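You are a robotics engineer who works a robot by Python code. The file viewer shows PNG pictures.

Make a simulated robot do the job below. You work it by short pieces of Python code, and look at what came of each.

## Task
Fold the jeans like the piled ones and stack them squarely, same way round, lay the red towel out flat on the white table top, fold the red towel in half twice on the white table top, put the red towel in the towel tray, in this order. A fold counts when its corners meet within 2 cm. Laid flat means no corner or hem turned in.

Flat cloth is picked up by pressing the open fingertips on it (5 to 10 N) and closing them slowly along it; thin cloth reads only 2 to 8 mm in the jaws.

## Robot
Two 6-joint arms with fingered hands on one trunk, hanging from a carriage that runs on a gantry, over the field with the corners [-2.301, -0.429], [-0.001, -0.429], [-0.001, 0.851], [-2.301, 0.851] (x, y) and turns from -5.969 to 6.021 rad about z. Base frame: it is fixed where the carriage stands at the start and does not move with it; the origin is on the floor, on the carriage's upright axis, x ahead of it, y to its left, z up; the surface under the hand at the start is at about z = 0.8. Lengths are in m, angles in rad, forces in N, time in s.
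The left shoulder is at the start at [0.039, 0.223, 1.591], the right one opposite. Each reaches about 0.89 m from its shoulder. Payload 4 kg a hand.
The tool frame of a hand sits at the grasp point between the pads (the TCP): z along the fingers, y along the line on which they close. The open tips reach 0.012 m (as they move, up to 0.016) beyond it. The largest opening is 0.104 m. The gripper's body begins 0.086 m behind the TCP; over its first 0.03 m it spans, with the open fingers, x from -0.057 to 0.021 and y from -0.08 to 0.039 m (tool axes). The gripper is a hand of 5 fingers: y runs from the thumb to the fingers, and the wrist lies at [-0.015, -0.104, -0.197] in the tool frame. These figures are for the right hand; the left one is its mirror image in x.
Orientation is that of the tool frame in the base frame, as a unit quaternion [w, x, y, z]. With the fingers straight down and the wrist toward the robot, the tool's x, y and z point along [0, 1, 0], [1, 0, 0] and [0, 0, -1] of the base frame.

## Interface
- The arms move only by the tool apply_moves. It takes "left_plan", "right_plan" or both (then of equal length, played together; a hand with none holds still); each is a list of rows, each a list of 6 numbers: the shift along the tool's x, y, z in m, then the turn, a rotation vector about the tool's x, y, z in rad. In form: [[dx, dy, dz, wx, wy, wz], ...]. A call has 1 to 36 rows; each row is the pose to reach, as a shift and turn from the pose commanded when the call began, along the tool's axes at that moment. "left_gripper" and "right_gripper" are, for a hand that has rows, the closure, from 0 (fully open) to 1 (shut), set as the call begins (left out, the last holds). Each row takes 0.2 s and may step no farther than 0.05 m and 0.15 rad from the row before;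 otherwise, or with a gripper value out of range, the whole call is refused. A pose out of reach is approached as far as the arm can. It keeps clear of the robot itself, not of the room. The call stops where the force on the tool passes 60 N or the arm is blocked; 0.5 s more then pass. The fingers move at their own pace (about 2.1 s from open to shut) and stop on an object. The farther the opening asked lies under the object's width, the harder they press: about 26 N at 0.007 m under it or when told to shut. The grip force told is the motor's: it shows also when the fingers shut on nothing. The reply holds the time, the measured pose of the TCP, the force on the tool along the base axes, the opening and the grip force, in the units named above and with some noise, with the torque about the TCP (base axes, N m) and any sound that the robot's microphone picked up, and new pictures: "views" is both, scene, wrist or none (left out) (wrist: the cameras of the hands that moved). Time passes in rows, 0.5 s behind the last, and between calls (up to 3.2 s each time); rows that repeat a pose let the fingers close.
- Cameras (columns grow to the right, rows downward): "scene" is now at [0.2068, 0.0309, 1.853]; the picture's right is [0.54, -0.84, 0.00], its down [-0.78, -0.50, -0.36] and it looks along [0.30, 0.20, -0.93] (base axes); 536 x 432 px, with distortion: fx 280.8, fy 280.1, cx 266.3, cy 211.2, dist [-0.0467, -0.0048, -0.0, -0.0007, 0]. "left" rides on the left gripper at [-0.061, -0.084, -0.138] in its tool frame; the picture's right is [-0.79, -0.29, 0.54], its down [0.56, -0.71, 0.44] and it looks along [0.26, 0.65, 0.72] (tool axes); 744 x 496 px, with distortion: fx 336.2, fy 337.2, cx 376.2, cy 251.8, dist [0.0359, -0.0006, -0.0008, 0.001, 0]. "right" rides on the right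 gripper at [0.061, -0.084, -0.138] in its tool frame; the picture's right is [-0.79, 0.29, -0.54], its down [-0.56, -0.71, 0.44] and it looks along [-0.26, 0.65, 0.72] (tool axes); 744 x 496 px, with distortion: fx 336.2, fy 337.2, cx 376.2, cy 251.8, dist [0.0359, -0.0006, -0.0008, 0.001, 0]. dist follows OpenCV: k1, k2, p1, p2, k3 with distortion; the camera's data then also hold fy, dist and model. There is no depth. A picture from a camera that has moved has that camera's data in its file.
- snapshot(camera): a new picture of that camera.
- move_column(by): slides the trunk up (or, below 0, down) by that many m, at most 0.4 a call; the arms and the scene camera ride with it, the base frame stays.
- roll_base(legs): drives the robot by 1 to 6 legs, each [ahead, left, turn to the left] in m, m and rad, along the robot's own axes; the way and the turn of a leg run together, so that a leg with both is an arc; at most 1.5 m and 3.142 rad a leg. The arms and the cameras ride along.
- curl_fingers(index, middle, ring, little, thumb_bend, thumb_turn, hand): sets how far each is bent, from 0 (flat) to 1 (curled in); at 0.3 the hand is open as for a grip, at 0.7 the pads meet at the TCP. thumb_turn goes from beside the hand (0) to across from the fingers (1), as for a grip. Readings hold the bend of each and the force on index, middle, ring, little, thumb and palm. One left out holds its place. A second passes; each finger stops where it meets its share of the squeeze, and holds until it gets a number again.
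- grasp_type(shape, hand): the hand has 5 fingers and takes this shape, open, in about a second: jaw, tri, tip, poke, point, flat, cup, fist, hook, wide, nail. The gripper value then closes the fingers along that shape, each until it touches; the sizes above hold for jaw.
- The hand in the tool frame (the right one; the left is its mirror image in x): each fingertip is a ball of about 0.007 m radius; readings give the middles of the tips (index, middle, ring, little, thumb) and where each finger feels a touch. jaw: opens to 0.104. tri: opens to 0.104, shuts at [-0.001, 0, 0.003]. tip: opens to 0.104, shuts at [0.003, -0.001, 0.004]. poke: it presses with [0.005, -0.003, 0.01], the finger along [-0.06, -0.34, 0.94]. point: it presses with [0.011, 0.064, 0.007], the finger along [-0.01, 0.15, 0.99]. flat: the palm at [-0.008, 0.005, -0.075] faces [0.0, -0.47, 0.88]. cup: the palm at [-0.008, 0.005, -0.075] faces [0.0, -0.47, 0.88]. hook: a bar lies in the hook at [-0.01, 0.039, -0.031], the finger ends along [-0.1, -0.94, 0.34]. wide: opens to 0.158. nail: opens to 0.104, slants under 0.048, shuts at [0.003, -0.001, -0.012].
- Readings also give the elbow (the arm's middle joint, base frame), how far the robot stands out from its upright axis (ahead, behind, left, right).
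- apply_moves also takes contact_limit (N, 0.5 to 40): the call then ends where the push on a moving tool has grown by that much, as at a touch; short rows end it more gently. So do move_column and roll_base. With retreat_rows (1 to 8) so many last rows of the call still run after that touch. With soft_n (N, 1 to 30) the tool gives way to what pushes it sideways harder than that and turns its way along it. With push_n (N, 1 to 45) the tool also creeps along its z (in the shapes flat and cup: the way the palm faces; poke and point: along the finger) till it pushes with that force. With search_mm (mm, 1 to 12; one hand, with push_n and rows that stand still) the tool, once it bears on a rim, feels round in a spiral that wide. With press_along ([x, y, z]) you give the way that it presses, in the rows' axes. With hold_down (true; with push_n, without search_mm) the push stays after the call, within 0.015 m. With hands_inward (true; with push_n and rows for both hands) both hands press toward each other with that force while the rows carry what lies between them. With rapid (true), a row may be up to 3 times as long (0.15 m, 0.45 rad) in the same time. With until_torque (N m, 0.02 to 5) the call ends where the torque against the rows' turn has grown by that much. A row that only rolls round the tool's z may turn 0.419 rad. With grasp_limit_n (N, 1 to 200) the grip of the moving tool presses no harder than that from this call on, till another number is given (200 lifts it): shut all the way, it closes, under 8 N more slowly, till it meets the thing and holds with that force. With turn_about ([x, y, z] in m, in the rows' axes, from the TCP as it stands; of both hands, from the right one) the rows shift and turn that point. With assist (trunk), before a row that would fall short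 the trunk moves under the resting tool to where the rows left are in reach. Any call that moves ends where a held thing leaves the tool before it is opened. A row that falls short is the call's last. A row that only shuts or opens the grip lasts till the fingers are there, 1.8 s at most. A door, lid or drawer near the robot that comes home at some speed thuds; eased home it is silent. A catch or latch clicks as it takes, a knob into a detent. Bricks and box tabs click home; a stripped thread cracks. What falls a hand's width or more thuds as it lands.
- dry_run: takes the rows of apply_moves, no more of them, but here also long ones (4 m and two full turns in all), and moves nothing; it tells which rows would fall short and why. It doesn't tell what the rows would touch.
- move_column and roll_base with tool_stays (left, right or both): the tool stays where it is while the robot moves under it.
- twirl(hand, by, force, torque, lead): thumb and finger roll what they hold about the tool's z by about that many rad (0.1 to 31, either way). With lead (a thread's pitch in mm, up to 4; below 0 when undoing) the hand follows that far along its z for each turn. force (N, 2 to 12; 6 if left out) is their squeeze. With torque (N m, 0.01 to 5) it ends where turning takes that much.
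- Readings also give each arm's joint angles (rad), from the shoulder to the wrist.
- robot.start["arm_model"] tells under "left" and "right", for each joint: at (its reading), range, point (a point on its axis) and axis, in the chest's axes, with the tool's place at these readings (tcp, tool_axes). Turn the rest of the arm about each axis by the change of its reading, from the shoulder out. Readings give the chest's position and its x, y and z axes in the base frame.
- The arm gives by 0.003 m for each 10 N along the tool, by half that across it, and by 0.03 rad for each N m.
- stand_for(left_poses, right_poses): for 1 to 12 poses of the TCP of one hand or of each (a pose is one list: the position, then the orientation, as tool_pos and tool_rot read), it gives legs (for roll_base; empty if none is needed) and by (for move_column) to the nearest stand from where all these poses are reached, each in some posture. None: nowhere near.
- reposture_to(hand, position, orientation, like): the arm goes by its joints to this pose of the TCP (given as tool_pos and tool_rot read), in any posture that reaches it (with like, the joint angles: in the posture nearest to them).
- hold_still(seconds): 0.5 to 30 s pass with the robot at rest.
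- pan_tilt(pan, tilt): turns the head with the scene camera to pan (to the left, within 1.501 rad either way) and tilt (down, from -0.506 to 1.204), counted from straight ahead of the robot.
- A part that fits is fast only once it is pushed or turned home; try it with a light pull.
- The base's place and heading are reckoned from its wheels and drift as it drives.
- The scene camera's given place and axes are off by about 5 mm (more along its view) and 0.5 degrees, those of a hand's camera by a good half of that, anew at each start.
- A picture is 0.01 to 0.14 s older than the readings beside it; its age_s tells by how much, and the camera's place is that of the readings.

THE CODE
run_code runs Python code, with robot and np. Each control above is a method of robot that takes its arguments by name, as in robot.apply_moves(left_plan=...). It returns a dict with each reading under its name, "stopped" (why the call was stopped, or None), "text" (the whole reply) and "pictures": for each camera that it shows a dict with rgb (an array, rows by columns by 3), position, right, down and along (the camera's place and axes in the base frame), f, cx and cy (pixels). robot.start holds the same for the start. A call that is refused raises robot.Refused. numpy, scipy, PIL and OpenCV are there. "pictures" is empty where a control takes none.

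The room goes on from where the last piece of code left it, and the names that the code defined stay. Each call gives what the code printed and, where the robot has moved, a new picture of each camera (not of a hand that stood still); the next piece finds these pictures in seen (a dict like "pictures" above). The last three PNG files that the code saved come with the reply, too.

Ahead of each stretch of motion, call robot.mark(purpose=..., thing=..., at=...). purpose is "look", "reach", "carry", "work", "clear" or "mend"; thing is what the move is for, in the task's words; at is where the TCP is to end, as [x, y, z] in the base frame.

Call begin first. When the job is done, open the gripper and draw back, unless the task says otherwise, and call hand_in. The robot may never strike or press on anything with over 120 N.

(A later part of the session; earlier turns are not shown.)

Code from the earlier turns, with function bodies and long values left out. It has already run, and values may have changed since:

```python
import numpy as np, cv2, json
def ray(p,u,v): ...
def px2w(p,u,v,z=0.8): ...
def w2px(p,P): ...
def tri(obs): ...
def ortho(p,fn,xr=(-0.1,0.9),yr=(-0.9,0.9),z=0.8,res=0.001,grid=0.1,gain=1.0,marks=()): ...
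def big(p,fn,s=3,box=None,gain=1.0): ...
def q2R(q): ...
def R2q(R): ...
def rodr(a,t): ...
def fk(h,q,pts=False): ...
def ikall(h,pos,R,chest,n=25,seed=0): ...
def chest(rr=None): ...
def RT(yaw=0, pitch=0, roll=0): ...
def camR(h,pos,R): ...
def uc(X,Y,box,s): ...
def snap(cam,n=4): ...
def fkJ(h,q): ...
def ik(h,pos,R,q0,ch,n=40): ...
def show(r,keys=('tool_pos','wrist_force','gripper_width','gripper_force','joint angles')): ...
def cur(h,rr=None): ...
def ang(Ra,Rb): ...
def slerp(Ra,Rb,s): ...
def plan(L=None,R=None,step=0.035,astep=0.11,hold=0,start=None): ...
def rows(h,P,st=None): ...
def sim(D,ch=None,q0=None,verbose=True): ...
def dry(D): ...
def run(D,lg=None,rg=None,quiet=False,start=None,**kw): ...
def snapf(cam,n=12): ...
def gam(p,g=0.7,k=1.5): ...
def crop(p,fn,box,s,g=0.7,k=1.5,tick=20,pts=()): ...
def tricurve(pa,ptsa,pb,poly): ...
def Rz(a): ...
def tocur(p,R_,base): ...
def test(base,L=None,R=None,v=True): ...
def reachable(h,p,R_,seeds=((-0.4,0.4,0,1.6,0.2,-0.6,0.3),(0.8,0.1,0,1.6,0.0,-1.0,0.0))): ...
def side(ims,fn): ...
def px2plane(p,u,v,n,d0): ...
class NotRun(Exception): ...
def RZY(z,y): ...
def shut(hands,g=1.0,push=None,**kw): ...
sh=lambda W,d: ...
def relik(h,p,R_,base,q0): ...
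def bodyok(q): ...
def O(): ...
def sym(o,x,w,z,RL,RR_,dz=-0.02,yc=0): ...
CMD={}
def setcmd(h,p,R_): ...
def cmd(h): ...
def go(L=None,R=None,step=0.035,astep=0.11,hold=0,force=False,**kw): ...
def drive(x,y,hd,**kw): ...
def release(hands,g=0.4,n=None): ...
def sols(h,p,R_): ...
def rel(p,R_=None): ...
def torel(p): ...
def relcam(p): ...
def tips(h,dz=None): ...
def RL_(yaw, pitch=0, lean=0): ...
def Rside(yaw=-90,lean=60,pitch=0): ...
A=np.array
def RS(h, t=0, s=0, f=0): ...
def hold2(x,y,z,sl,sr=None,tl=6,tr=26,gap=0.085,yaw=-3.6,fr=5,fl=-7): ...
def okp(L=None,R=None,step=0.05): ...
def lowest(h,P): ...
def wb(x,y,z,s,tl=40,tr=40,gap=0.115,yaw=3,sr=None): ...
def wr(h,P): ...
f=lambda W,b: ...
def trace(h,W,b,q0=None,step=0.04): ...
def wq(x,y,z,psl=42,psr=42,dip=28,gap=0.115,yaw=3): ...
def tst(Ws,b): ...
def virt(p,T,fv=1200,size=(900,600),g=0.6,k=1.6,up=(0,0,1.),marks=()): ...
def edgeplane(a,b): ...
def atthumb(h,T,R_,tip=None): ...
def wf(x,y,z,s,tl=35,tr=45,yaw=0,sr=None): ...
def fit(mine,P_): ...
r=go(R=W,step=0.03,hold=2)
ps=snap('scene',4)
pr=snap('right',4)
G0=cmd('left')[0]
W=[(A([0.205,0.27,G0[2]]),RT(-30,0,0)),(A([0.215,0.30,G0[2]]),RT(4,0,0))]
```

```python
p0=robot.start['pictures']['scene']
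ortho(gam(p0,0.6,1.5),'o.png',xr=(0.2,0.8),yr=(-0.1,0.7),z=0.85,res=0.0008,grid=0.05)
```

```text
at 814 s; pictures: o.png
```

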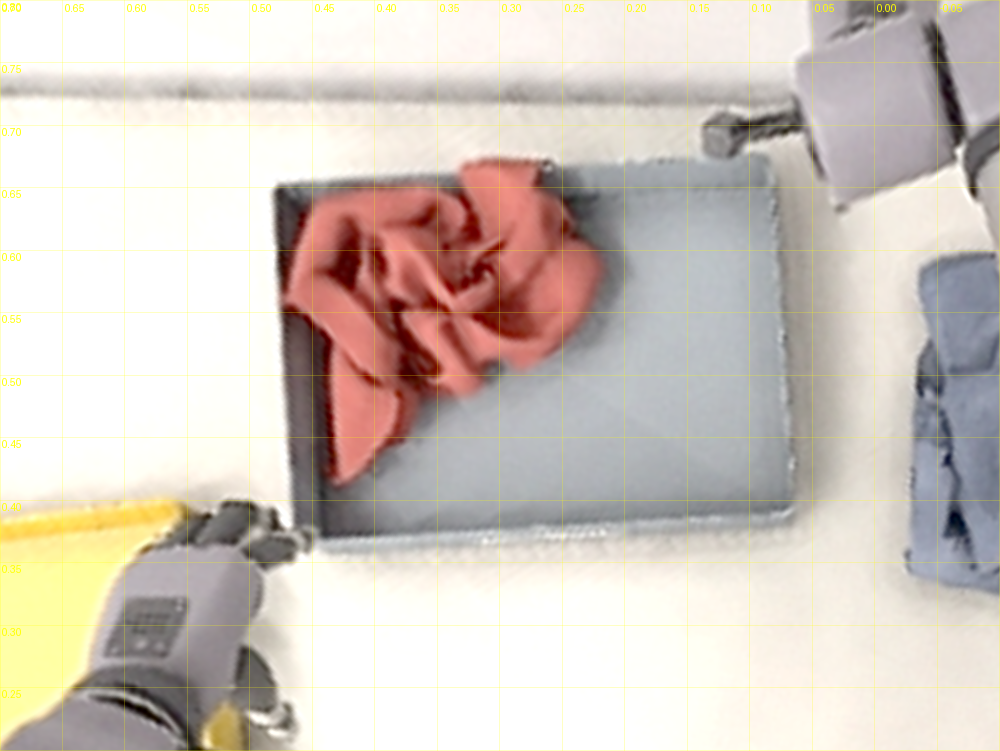

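```python
robot.mark(purpose='mend',thing='grey tray',at=[0.376,0.268,0.829])
W=[(A([0.205,0.265,G0[2]]),RT(-30,0,0)),(A([0.215,0.285,G0[2]]),RT(2.7,0,0))]
r=go(L=W,step=0.02,astep=0.09)
r=drive(-0.04,0.058,0.009,tool_stays='right'); CMD.clear(); show(r)
ps=snap('scene',4)
ortho(gam(ps,0.6,1.5),'o.png',xr=(0.1,0.8),yr=(-0.45,0.7),z=0.85,res=0.001,grid=0.05,marks=[(0.368,0.462),(0.39,0.064),(0.651,0.478),(0.676,0.086)])
```

```text
t 817.4 stopped None base [-0.1998, 0.0758, 0.009] chest z 1.5872
  left [[0.2184, 0.2827, 0.8296], [-1.8, -0.5, 7.6], 0.0, 25.8, [0.075, -0.093, 0.0, 0.663, -0.815, -0.133, 0.775]]
  right [[0.3501, -0.2687, 1.2671], [0.4, 0.0, -0.5], 0.0001, 25.6, [0.225, 0.764, 0.0, 1.71, 1.384, -1.11, 0.34]]
  > left joints allow a turn about the tool's z of: [0.0, 0.0]
t 820.1 stopped None base [-0.0975, 0.065, 0.011] chest z 1.5869
  left [[0.317, 0.2724, 0.829], [-0.2, 0.4, 3.0], 0.0, 26.3, [0.068, -0.091, 0.0, 0.668, -0.843, -0.131, 0.817]]
  right [[0.3488, -0.2686, 1.2685], [-0.8, -0.5, -0.7], 0.0001, 26.2, [-0.337, 1.3, 0.0, 2.065, 1.658, -0.49, 0.449]]
  > cut short: leg 1
t 820.1 stopped None base [-0.0975, 0.065, 0.011] chest z 1.5869
  left [[0.317, 0.2724, 0.829], [-0.2, 0.4, 3.0], 0.0, 26.3, [0.068, -0.091, 0.0, 0.668, -0.843, -0.131, 0.817]]
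  right [[0.3488, -0.2686, 1.2685], [-0.8, -0.5, -0.7], 0.0001, 26.2, [-0.337, 1.3, 0.0, 2.065, 1.658, -0.49, 0.449]]
  > cut short: leg 1
at 820 s; pictures: scene, left, o.png
```

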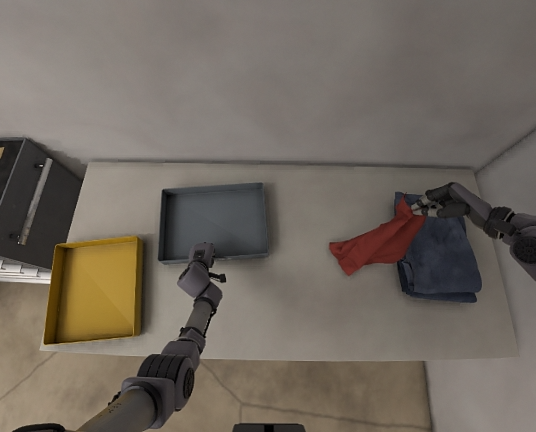

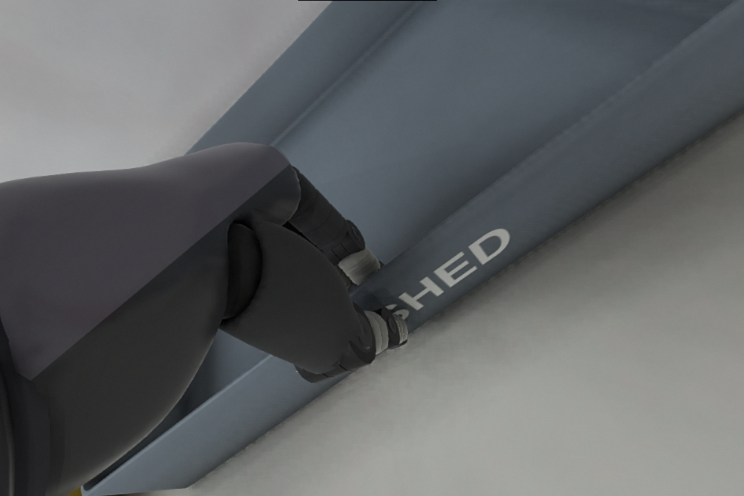

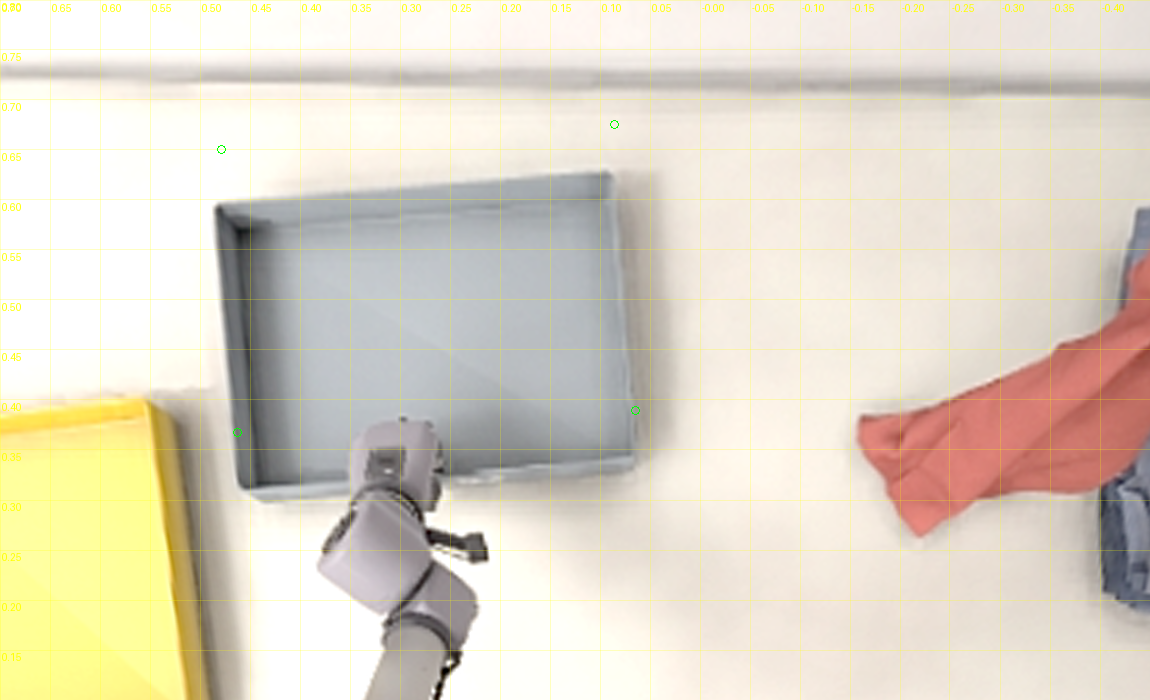

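```python
r=drive(-0.0975+0.056,0.065+0.002,0.009); CMD.clear(); show(r)
ps=snap('scene',4)
ortho(gam(ps,0.6,1.5),'o.png',xr=(0.1,0.8),yr=(-0.45,0.7),z=0.85,res=0.001,grid=0.05,marks=[(0.368,0.462),(0.39,0.064),(0.651,0.478),(0.676,0.086)])
pr=snap('right',4); crop(pr,'r.png',(0,0,744,496),1.6,g=0.6,tick=50)
crop(ps,'c1.png',(320,170,480,310),7,tick=10)
```

```text
t 821.6 stopped None base [-0.0427, 0.068, 0.009] chest z 1.5865
  left [[0.3727, 0.2727, 0.8294], [1.6, -0.2, -0.7], 0.0, 26.0, [0.07, -0.089, 0.0, 0.665, -0.843, -0.127, 0.817]]
  right [[0.4038, -0.268, 1.2701], [0.5, 0.2, -0.7], 0.0001, 26.2, [-0.335, 1.3, 0.0, 2.065, 1.66, -0.492, 0.449]]
at 823 s; pictures: scene, right, left, o.png, r.png, c1.png
```

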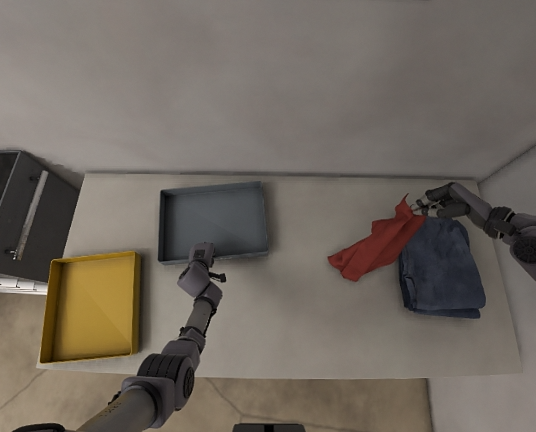

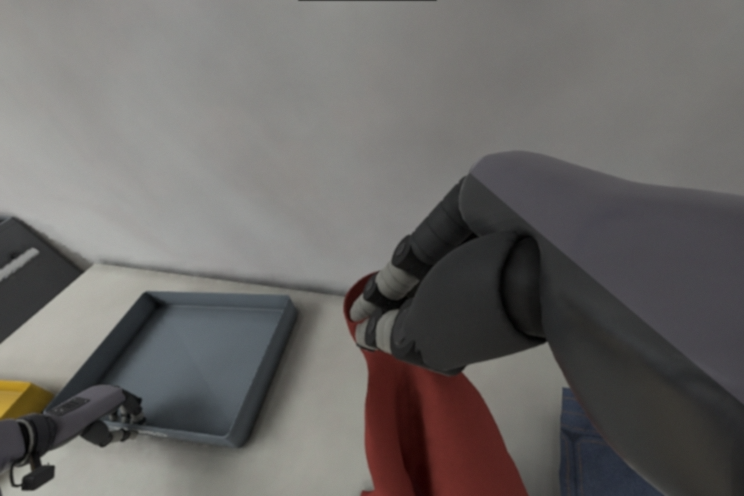

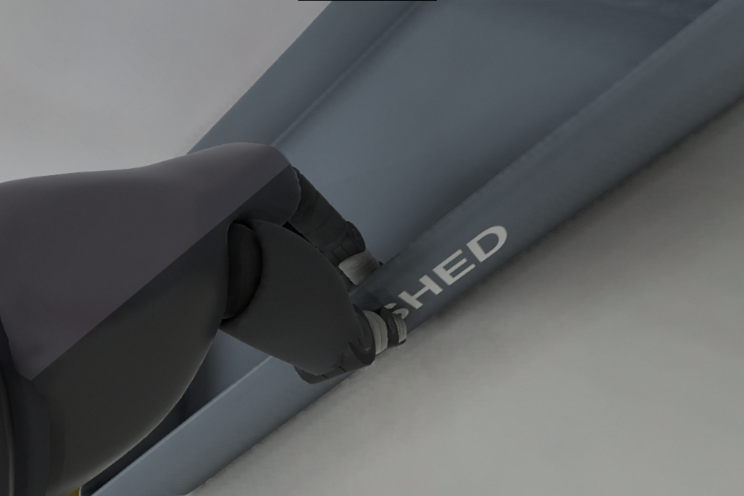

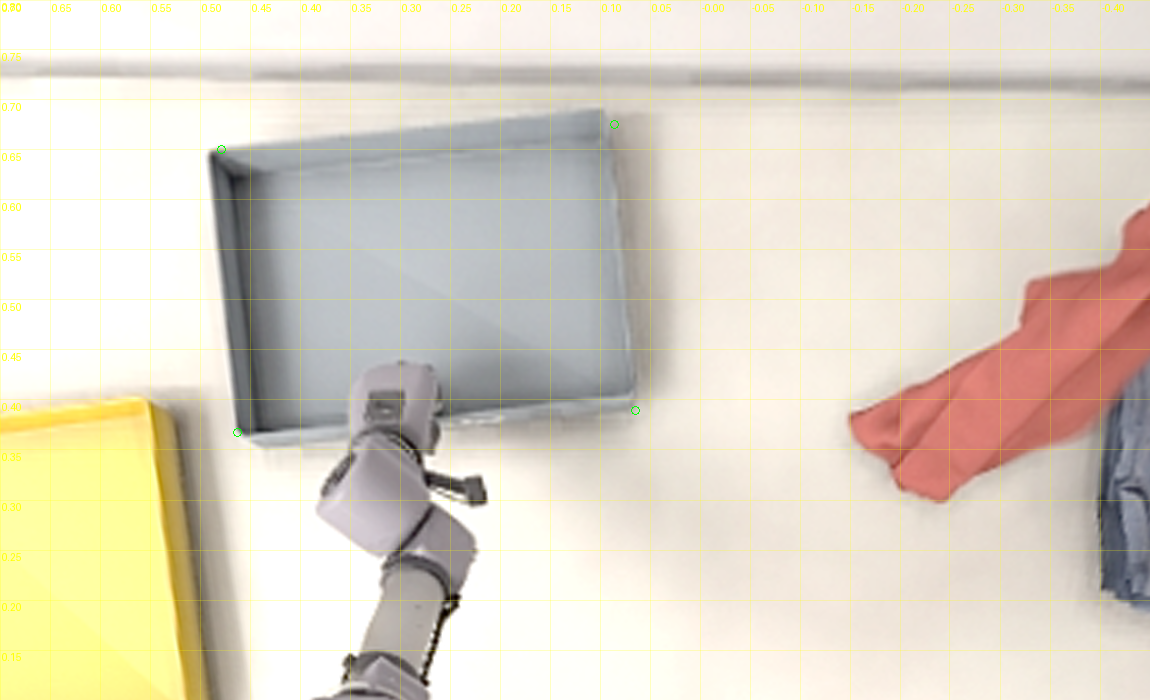

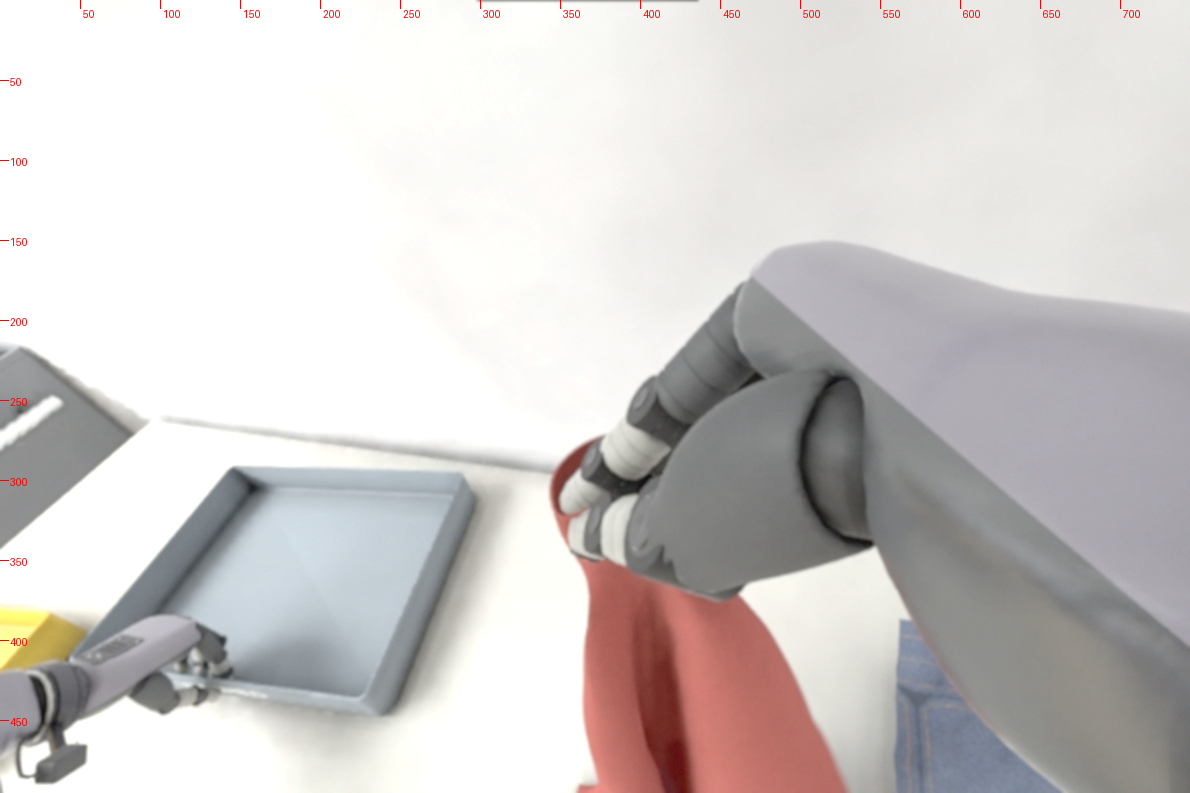

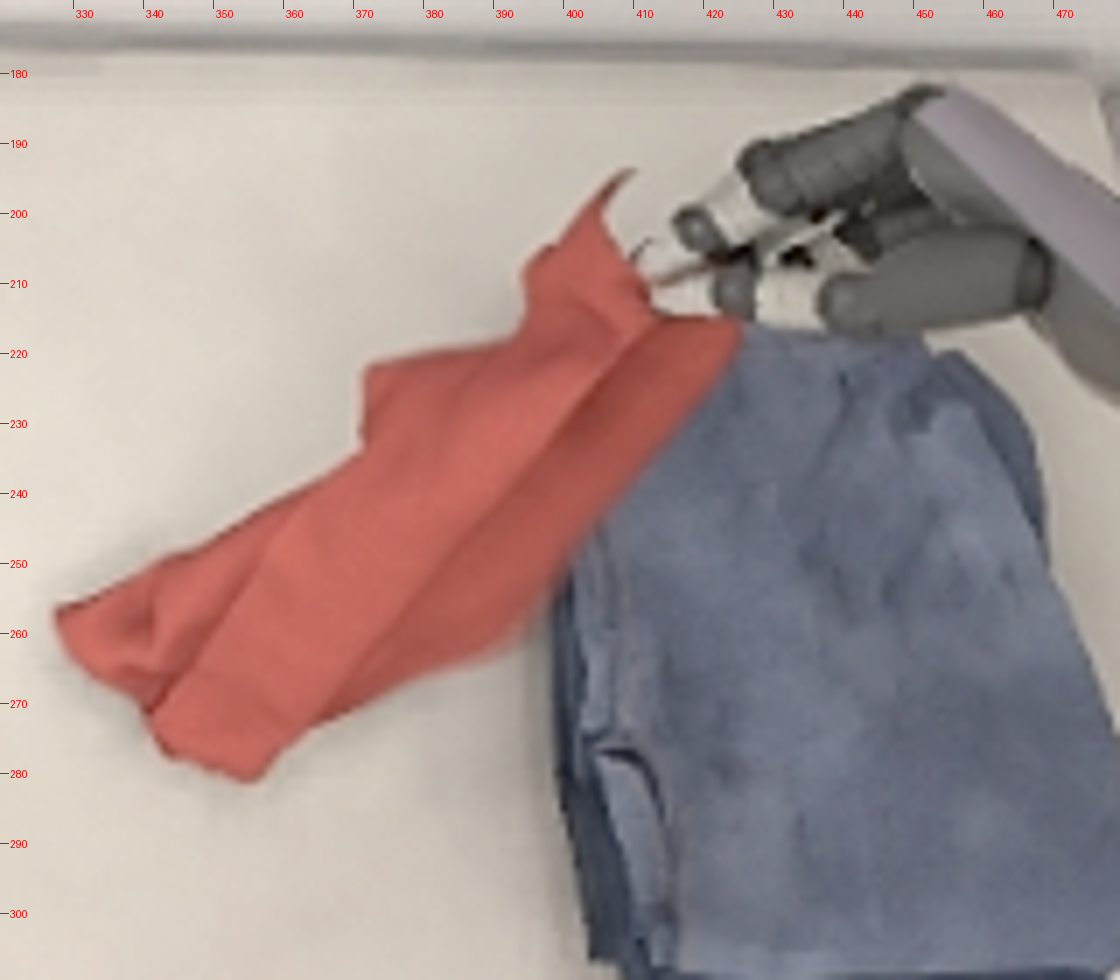

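```python
robot.mark(purpose='clear',thing='grey tray',at=[0.40,0.28,1.2])
r=release(['left'],g=0.6,n=3)
p,R_=cur('left')
W=[(p+A([0,0,0.06]),R_),(A([0.38,0.28,1.02]),RS('left',70,0,0)),(A([0.42,0.27,1.2]),RS('left',40,0,0))]
print(okp(L=W))
r=go(L=W,step=0.04,astep=0.13,lg=0.45)
robot.mark(purpose='reach',thing='red towel',at=[0.34,-0.05,1.2])
r=drive(-0.125,-0.25,0.009,tool_stays='right'); CMD.clear(); show(r)
ps=snap('scene',4); pl=snap('left',4); pr=snap('right',4)
crop(ps,'c1.png',(190,130,370,310),6,tick=10); crop(pl,'l.png',(0,0,744,496),1.6,g=0.6,tick=50)
```

```text
every row is in reach
t 828.4 stopped None base [-0.0425, 0.068, 0.009] chest z 1.5865
  left [[0.4182, 0.2699, 1.2011], [-0.5, -0.5, 0.4], 0.0557, 0.0, [-0.086, 0.393, 0.0, 2.047, 1.016, -1.068, 0.438]]
  right [[0.4033, -0.2681, 1.2697], [-0.4, 0.1, -0.5], 0.0001, 25.7, [-0.335, 1.3, 0.0, 2.065, 1.66, -0.492, 0.447]]
  > left joints allow a turn about the tool's z of: [1.92, -1.222]
t 833.6 stopped None base [-0.105, -0.1575, 0.008] chest z 1.5868
  left [[0.3593, 0.046, 1.2004], [1.3, 0.9, -0.2], 0.0557, 0.1, [-0.086, 0.394, 0.0, 2.046, 1.019, -1.066, 0.436]]
  right [[0.4037, -0.2678, 1.2688], [-0.2, 0.1, -0.2], 0.0001, 26.2, [0.154, -0.049, 0.0, 2.11, 0.562, -1.478, 0.457]]
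  > cut short: leg 1
t 833.6 stopped None base [-0.105, -0.1575, 0.008] chest z 1.5868
  left [[0.3593, 0.046, 1.2004], [1.3, 0.9, -0.2], 0.0557, 0.1, [-0.086, 0.394, 0.0, 2.046, 1.019, -1.066, 0.436]]
  right [[0.4037, -0.2678, 1.2688], [-0.2, 0.1, -0.2], 0.0001, 26.2, [0.154, -0.049, 0.0, 2.11, 0.562, -1.478, 0.457]]
  > cut short: leg 1
at 834 s; pictures: scene, left, c1.png, l.png
```

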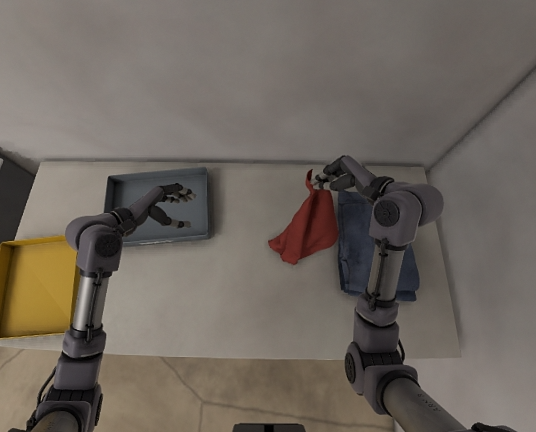

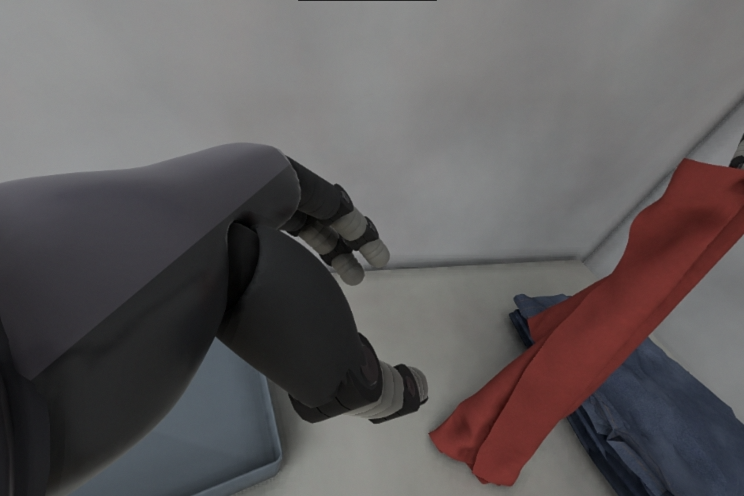

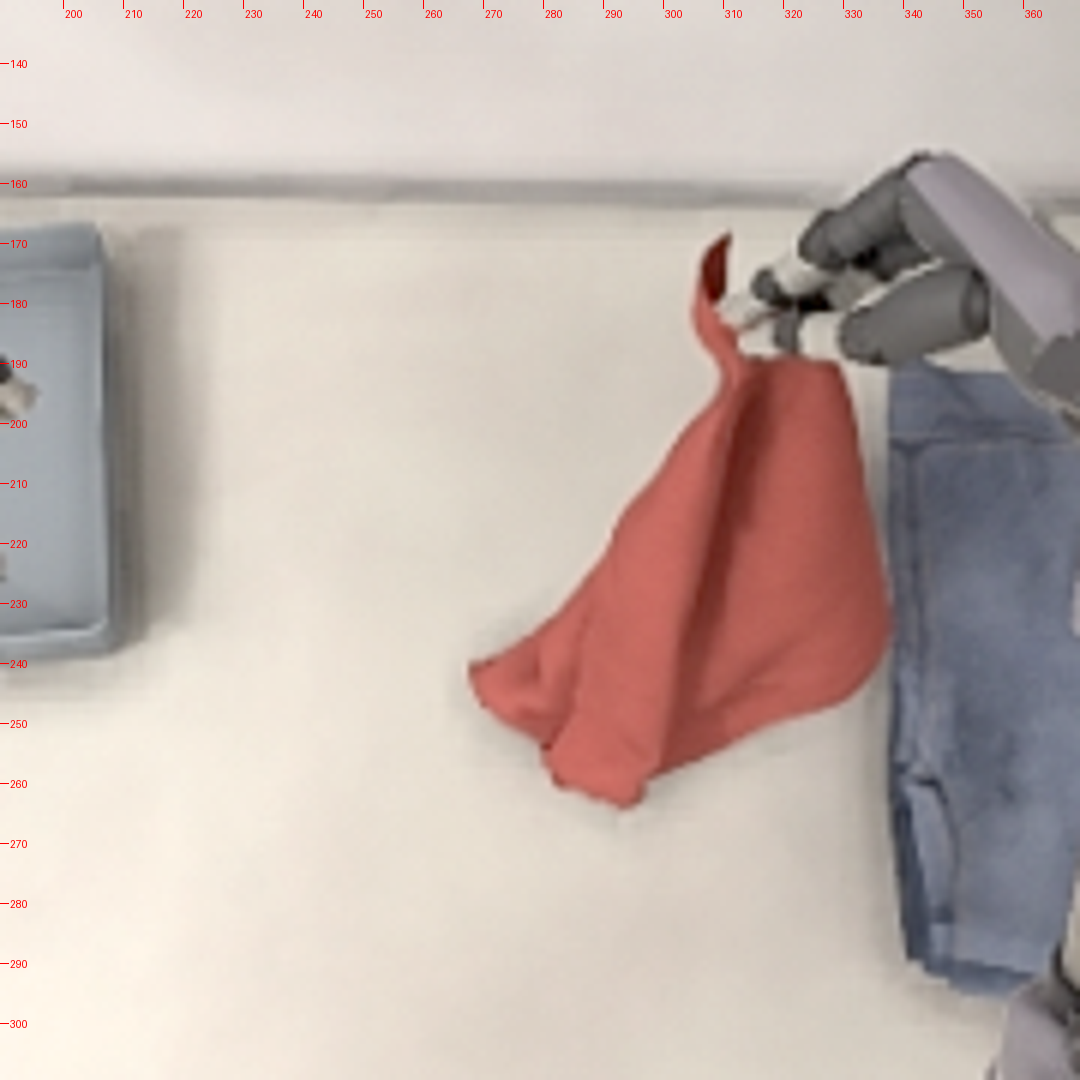

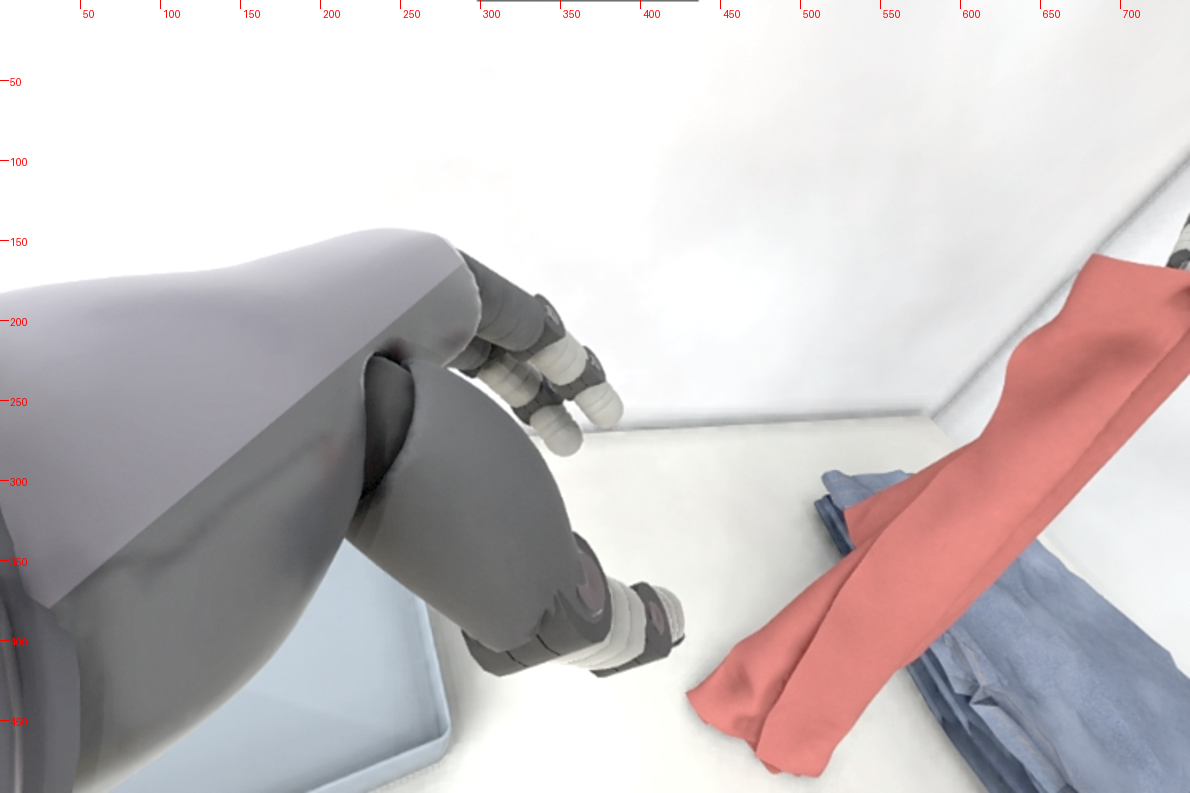

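```python
print('A',tri([(ps,311,168.5),(pl,683,159)]))
print('C',tri([(ps,267.5,240),(pl,429,433)]))
print('B?',tri([(ps,294,264),(pl,512,485)]), tri([(ps,282,260),(pl,481,481)]))
print(cur('right')[0],[t.round(3) for t in tips('right')])
I1,bk=virt(pl,(0.43,-0.26,1.05),fv=900,size=(700,900)); I1.save('v1.png')
I2,bk2=virt(pr,(0.42,-0.26,1.24),fv=900,size=(900,800)); I2.save('v2.png')
```

```text
A (array([ 0.452, -0.26 ,  1.261]), [0.00046160686683831915, 0.0004616068668384704])
C (array([ 0.395, -0.158,  0.815]), [0.001274673242906827, 0.0012746732429069702])
B? (array([ 0.304, -0.255,  0.816]), [0.0013319328530959208, 0.0013319328530958594]) (array([ 0.32 , -0.212,  0.812]), [0.0010018611564282984, 0.001001861156428321])
[ 0.404 -0.268  1.269] [array([ 0.406, -0.261,  1.27 ]), array([ 0.406, -0.272,  1.259]), array([ 0.404, -0.286,  1.249]), array([ 0.405, -0.307,  1.247]), array([ 0.399, -0.267,  1.266])]
at 834 s; pictures: v1.png, v2.png
```

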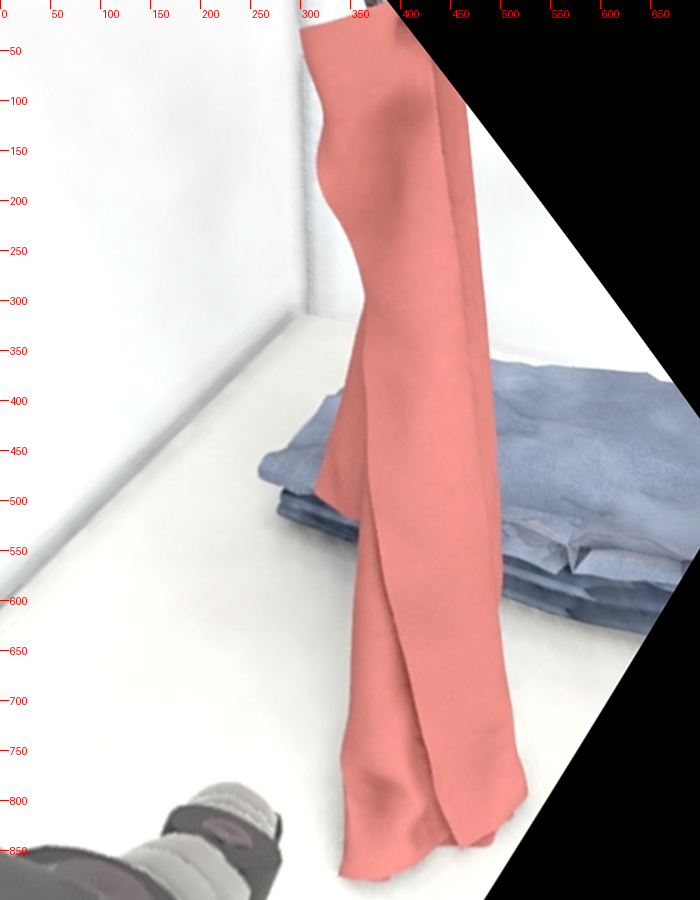

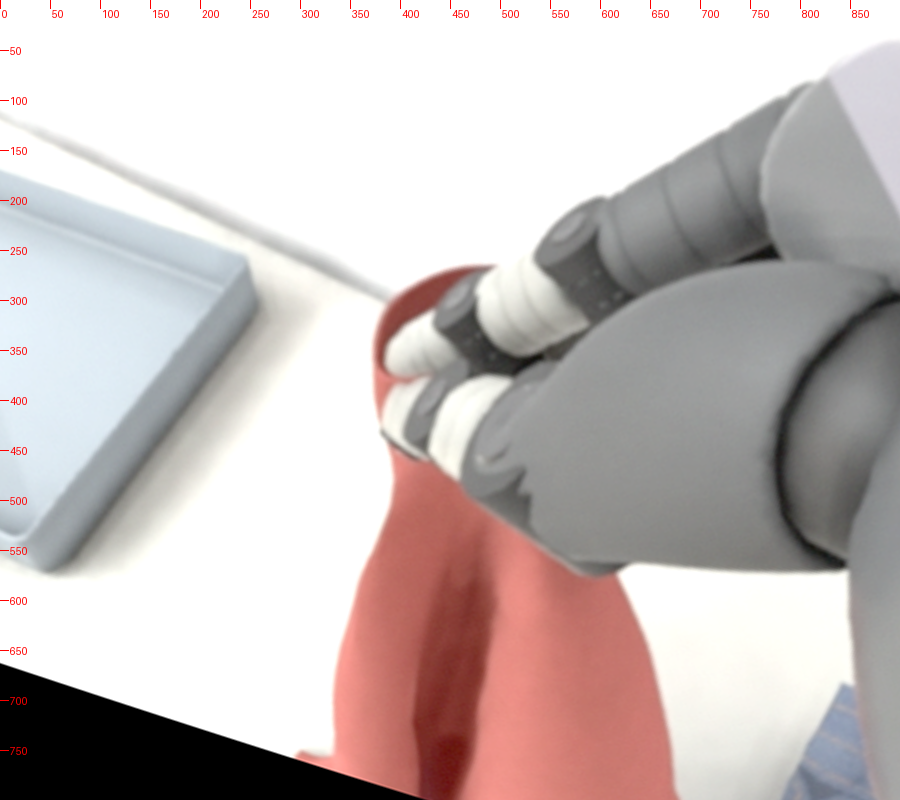

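```python
pp=dict(ps); pp['position']=A(ps['position'])+A([-0.0427+0.105,0.068+0.1575,0])
print('D',tri([(pp,372,222),(pl,528,318)]))
print('A',tri([(pp,409.5,194),(pl,683,159)]))
print('right shoulder of cone',tri([(pp,425.5,215.5),(ps,329,190)]))
print('right low',tri([(pp,392,262),(ps,330,246)]))
print(chest())
for yaw in (60,75,90):
  for pit in (20,35,50):
    P=(A([0.38,-0.22,1.33]),RT(yaw,pit,0))
    print(yaw,pit,wr('right',P),okp(R=[P])[:120])
```

```text
D (array([ 0.46 , -0.263,  1.013]), [0.004659194475394438, 0.004659194475394349])
A (array([ 0.451, -0.261,  1.26 ]), [0.0023724024602009334, 0.0023724024602010453])
right shoulder of cone (array([ 0.404, -0.304,  1.239]), [0.0011560977385821265, 0.0011560977385820979])
right low (array([ 0.372, -0.392,  0.826]), [0.0008489349473974404, 0.0008489349473973676])
(array([-0.105, -0.157,  1.587]), array([[ 1.   , -0.006,  0.   ],
       [ 0.006,  1.   ,  0.   ],
       [-0.   , -0.   ,  1.   ]]))
60 20 [ 0.31 -0.37  1.48] right hand would fall short: row 8, 9 (row 8: the arm would meet the robot's body; short by 0.009 m and 0.14 rad; anothe
60 35 [ 0.294 -0.399  1.432] every row is in reach
60 50 [ 0.284 -0.416  1.377] every row is in reach
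75 20 [ 0.352 -0.383  1.48 ] every row is in reach
75 35 [ 0.343 -0.415  1.432] every row is in reach
75 50 [ 0.338 -0.434  1.377] every row is in reach
90 20 [ 0.395 -0.385  1.48 ] every row is in reach
90 35 [ 0.395 -0.418  1.432] every row is in reach
90 50 [ 0.395 -0.438  1.377] every row is in reach
at 834 s; pictures: scene
```

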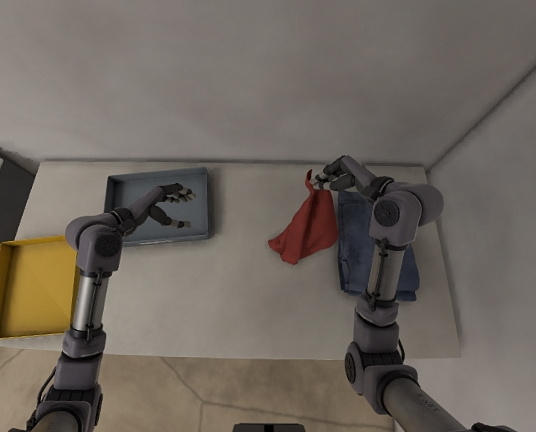

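```python
PR=(A([0.38,-0.21,1.385]),RS('right',30,0,-45)); PL=(A([0.38,0.02,1.15]),RS('left',15,0,0))
print(wr('right',PR),wr('left',PL)); print(okp(L=[PL],R=[PR]))
```

```text
[ 0.432 -0.409  1.471] [0.276 0.214 1.186]
every row is in reach
at 834 s; pictures: scene
```

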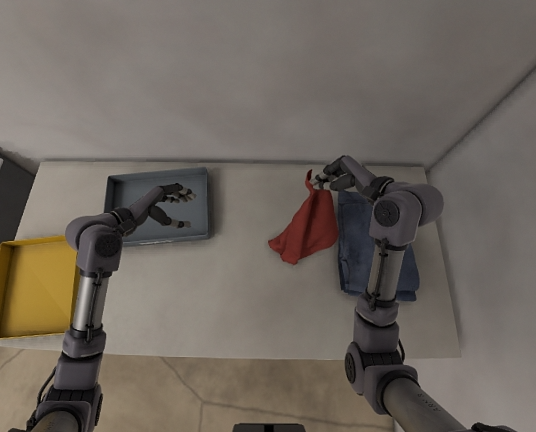

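```python
robot.mark(purpose='reach',thing='red towel',at=[0.38,0.0,1.15])
PL=(A([0.39,0.0,1.15]),RS('left',15,0,0))
r=go(L=[PL],R=[PR],step=0.02,astep=0.08,hold=3,lg=0.5)
ps=snap('scene',4); pl=snap('left',4); pr=snap('right',4)
crop(ps,'c1.png',(220,110,360,270),7,tick=10); I1,bk=virt(pl,(0.39,-0.21,1.12),fv=600,size=(700,900)); I1.save('v1.png')
```

```text
t 837.0 stopped None base [-0.105, -0.1575, 0.008] chest z 1.5868
  left [[0.3902, 0.0004, 1.1486], [0.0, 0.4, -0.4], 0.0519, 0.0, [0.023, 0.295, 0.0, 1.604, 1.567, -0.935, 0.058]]
  right [[0.3808, -0.2088, 1.3852], [0.6, 0.2, -0.1], 0.0001, 26.3, [0.579, 0.056, 0.0, 1.784, 1.368, -1.894, 0.401]]
  > left joints allow a turn about the tool's z of: [1.047, -1.92]
  > right joints allow a turn about the tool's z of: [0.175, -1.047]
at 837 s; pictures: scene, right, left, c1.png, v1.png
```

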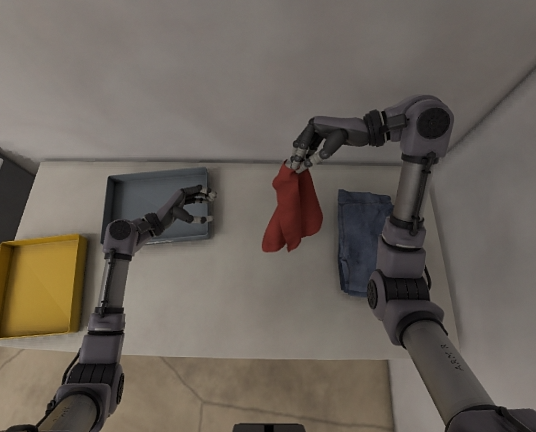

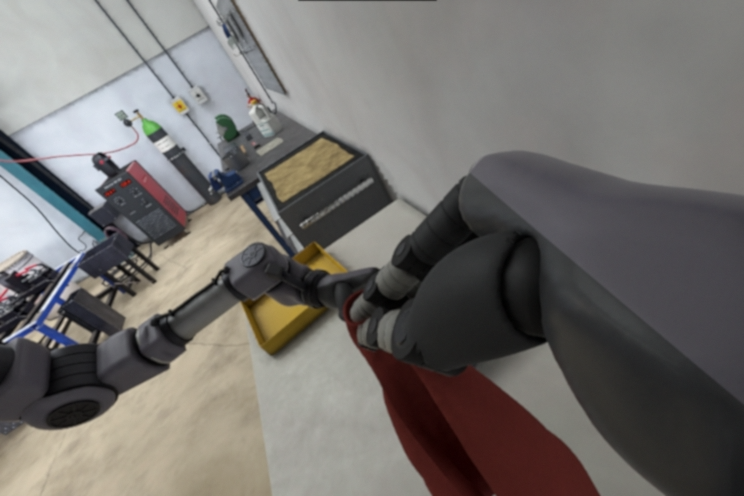

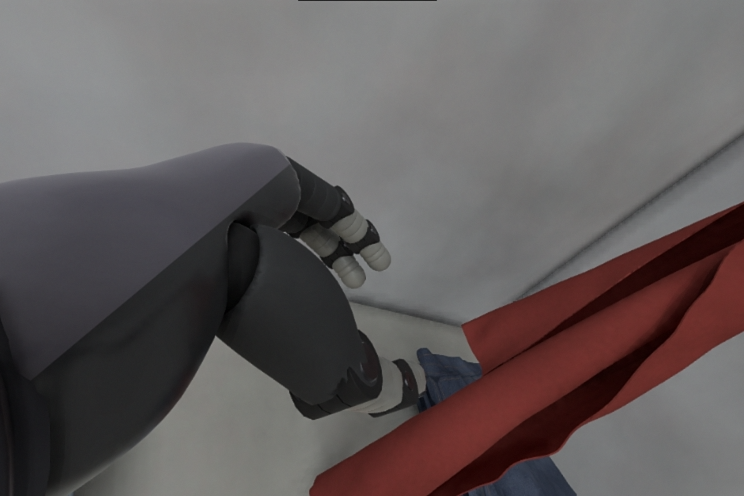

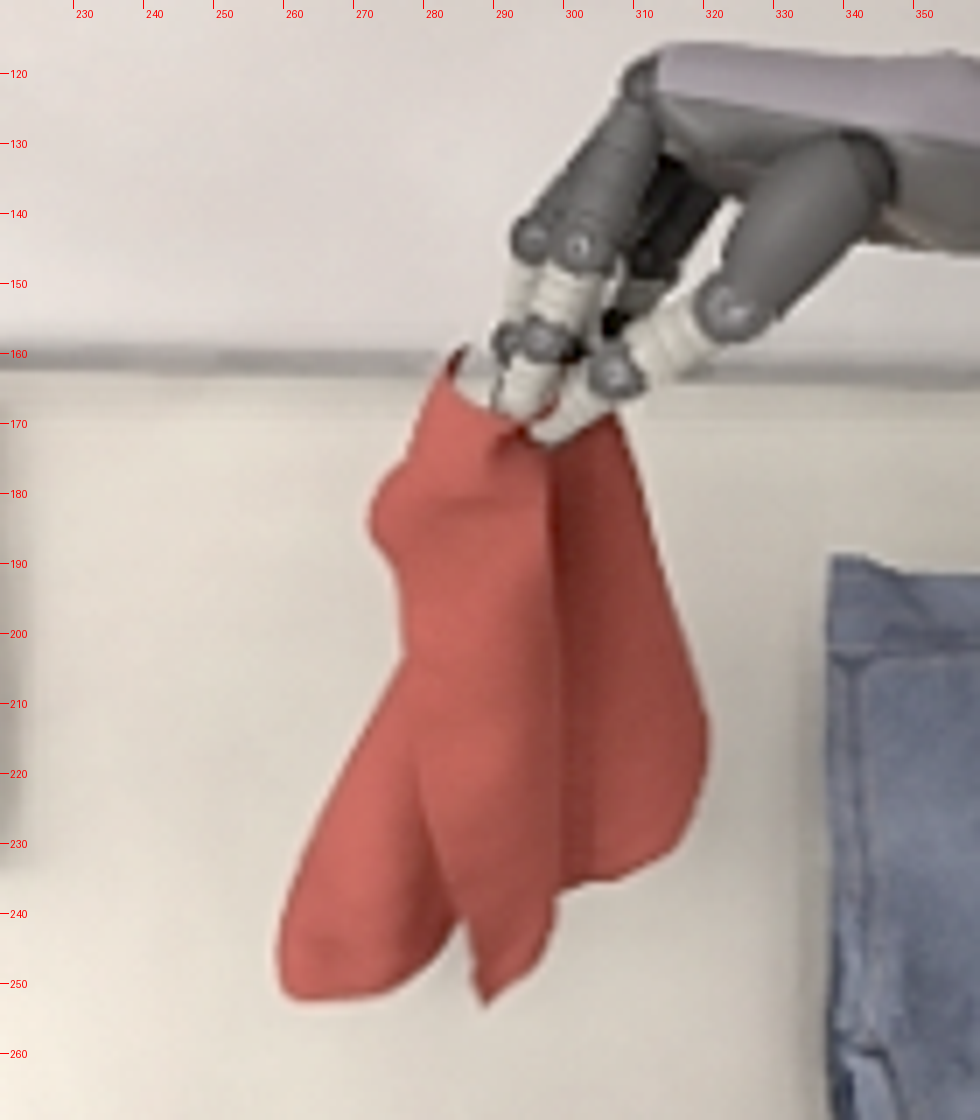

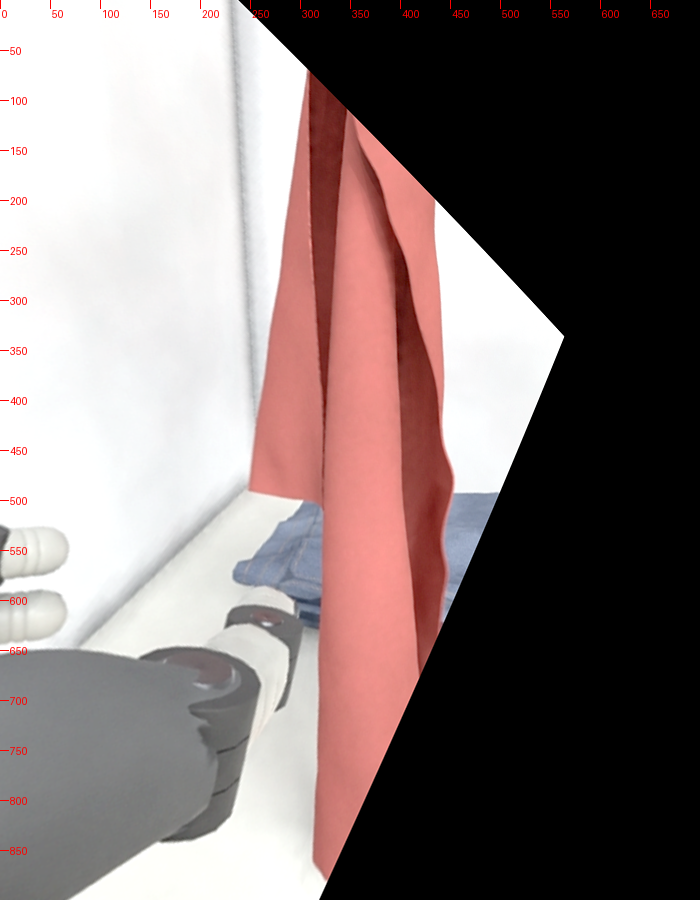

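```python
pl=snap('left',8)
I1,bk=virt(pl,(0.44,-0.24,1.15),fv=1500,size=(800,1100),g=0.5,k=2.0); I1.save('v1.png')
crop(pr,'r.png',(330,280,640,496),3.5,g=0.5,k=2,tick=20)
```

```text
at 841 s; pictures: v1.png, r.png
```

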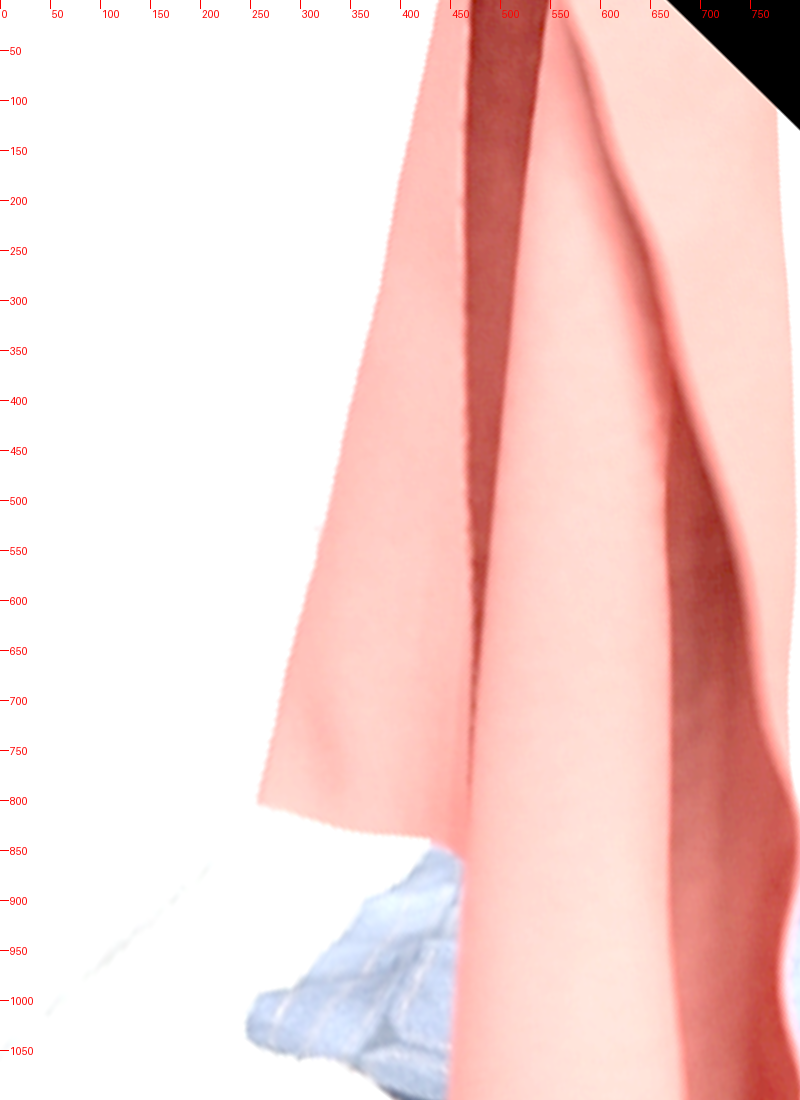

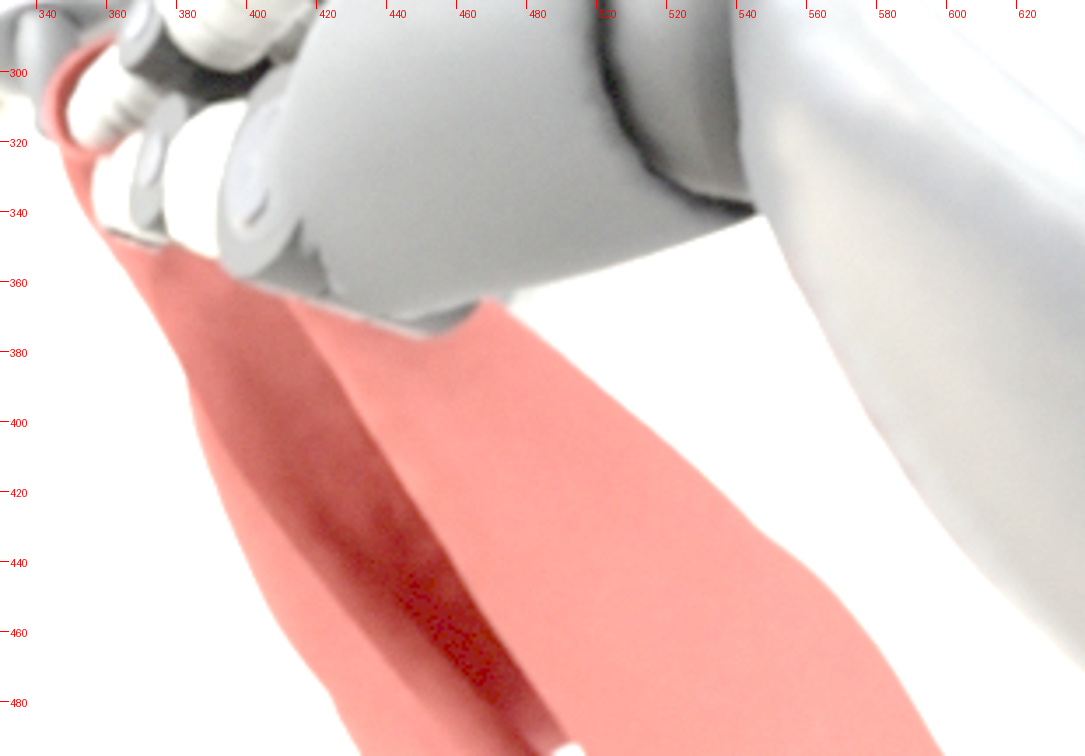

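```python
ps=snap('scene',6)
pR=cur('right')[0]
for z in (1.08,1.1,1.12,1.14):
    P=px2w(pl,461,324,z); print('D',P.round(3),np.linalg.norm(P-pR).round(3))
for z in (0.85,0.88,0.91):
    P=px2w(ps,289,253,z); print('B',P.round(3),np.linalg.norm(P-pR).round(3), w2px(pl,P).round())
for f_ in (0,-15,-30):
  for t_ in (10,25):
    R_=RS('left',t_,0,f_); Pg=A([0.32,-0.22,0.915]); pre=Pg-0.10*R_[:,2]
    print(f_,t_,wr('left',(Pg,R_)),okp(L=[(pre,R_),(Pg,R_)])[:150])
```

```text
D [ 0.472 -0.224  1.08 ] 0.319
D [ 0.452 -0.182  1.1  ] 0.295
D [ 0.431 -0.141  1.12 ] 0.278
D [ 0.411 -0.099  1.14 ] 0.27
B [ 0.338 -0.235  0.85 ] 0.538 [380. 529.]
B [ 0.332 -0.233  0.88 ] 0.508 [397. 528.]
B [ 0.325 -0.231  0.91 ] 0.479 [415. 528.]
0 10 [ 0.216 -0.023  0.934] left hand would fall short: row 6, 7, 8 (row 6: the arm is stretched; short by 0.043 m and 0.017 rad; the last pose is in reach with the trunk moved b
0 25 [ 0.216 -0.035  0.985] left hand would fall short: row 7 (row 7: the arm is stretched; short by 0.004 m and 0.0 rad; no clear posture reaches the last pose from here; with a
-15 10 [ 0.27  -0.003  0.934] left hand would fall short: row 5, 6, 7, 8 (row 5: the arm is stretched; short by 0.045 m and 0.052 rad; the last pose is in reach with the trunk move
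-15 25 [ 0.267 -0.015  0.985] left hand would fall short: row 6, 7 (row 6: the arm is stretched; short by 0.02 m and 0.0 rad; the last pose is in reach with the trunk moved by -0.1
-30 10 [0.328 0.002 0.934] left hand would fall short: row 4, 5, 6, 7, 8 (row 4: the arm is stretched; short by 0.035 m and 0.07 rad; the last pose is in reach with the trunk mo
-30 25 [ 0.322 -0.008  0.985] left hand would fall short: row 4, 5, 6, 7 (row 4: the arm is stretched; short by 0.008 m and 0.017 rad; the last pose is in reach with the trunk move
at 844 s; pictures: scene
```

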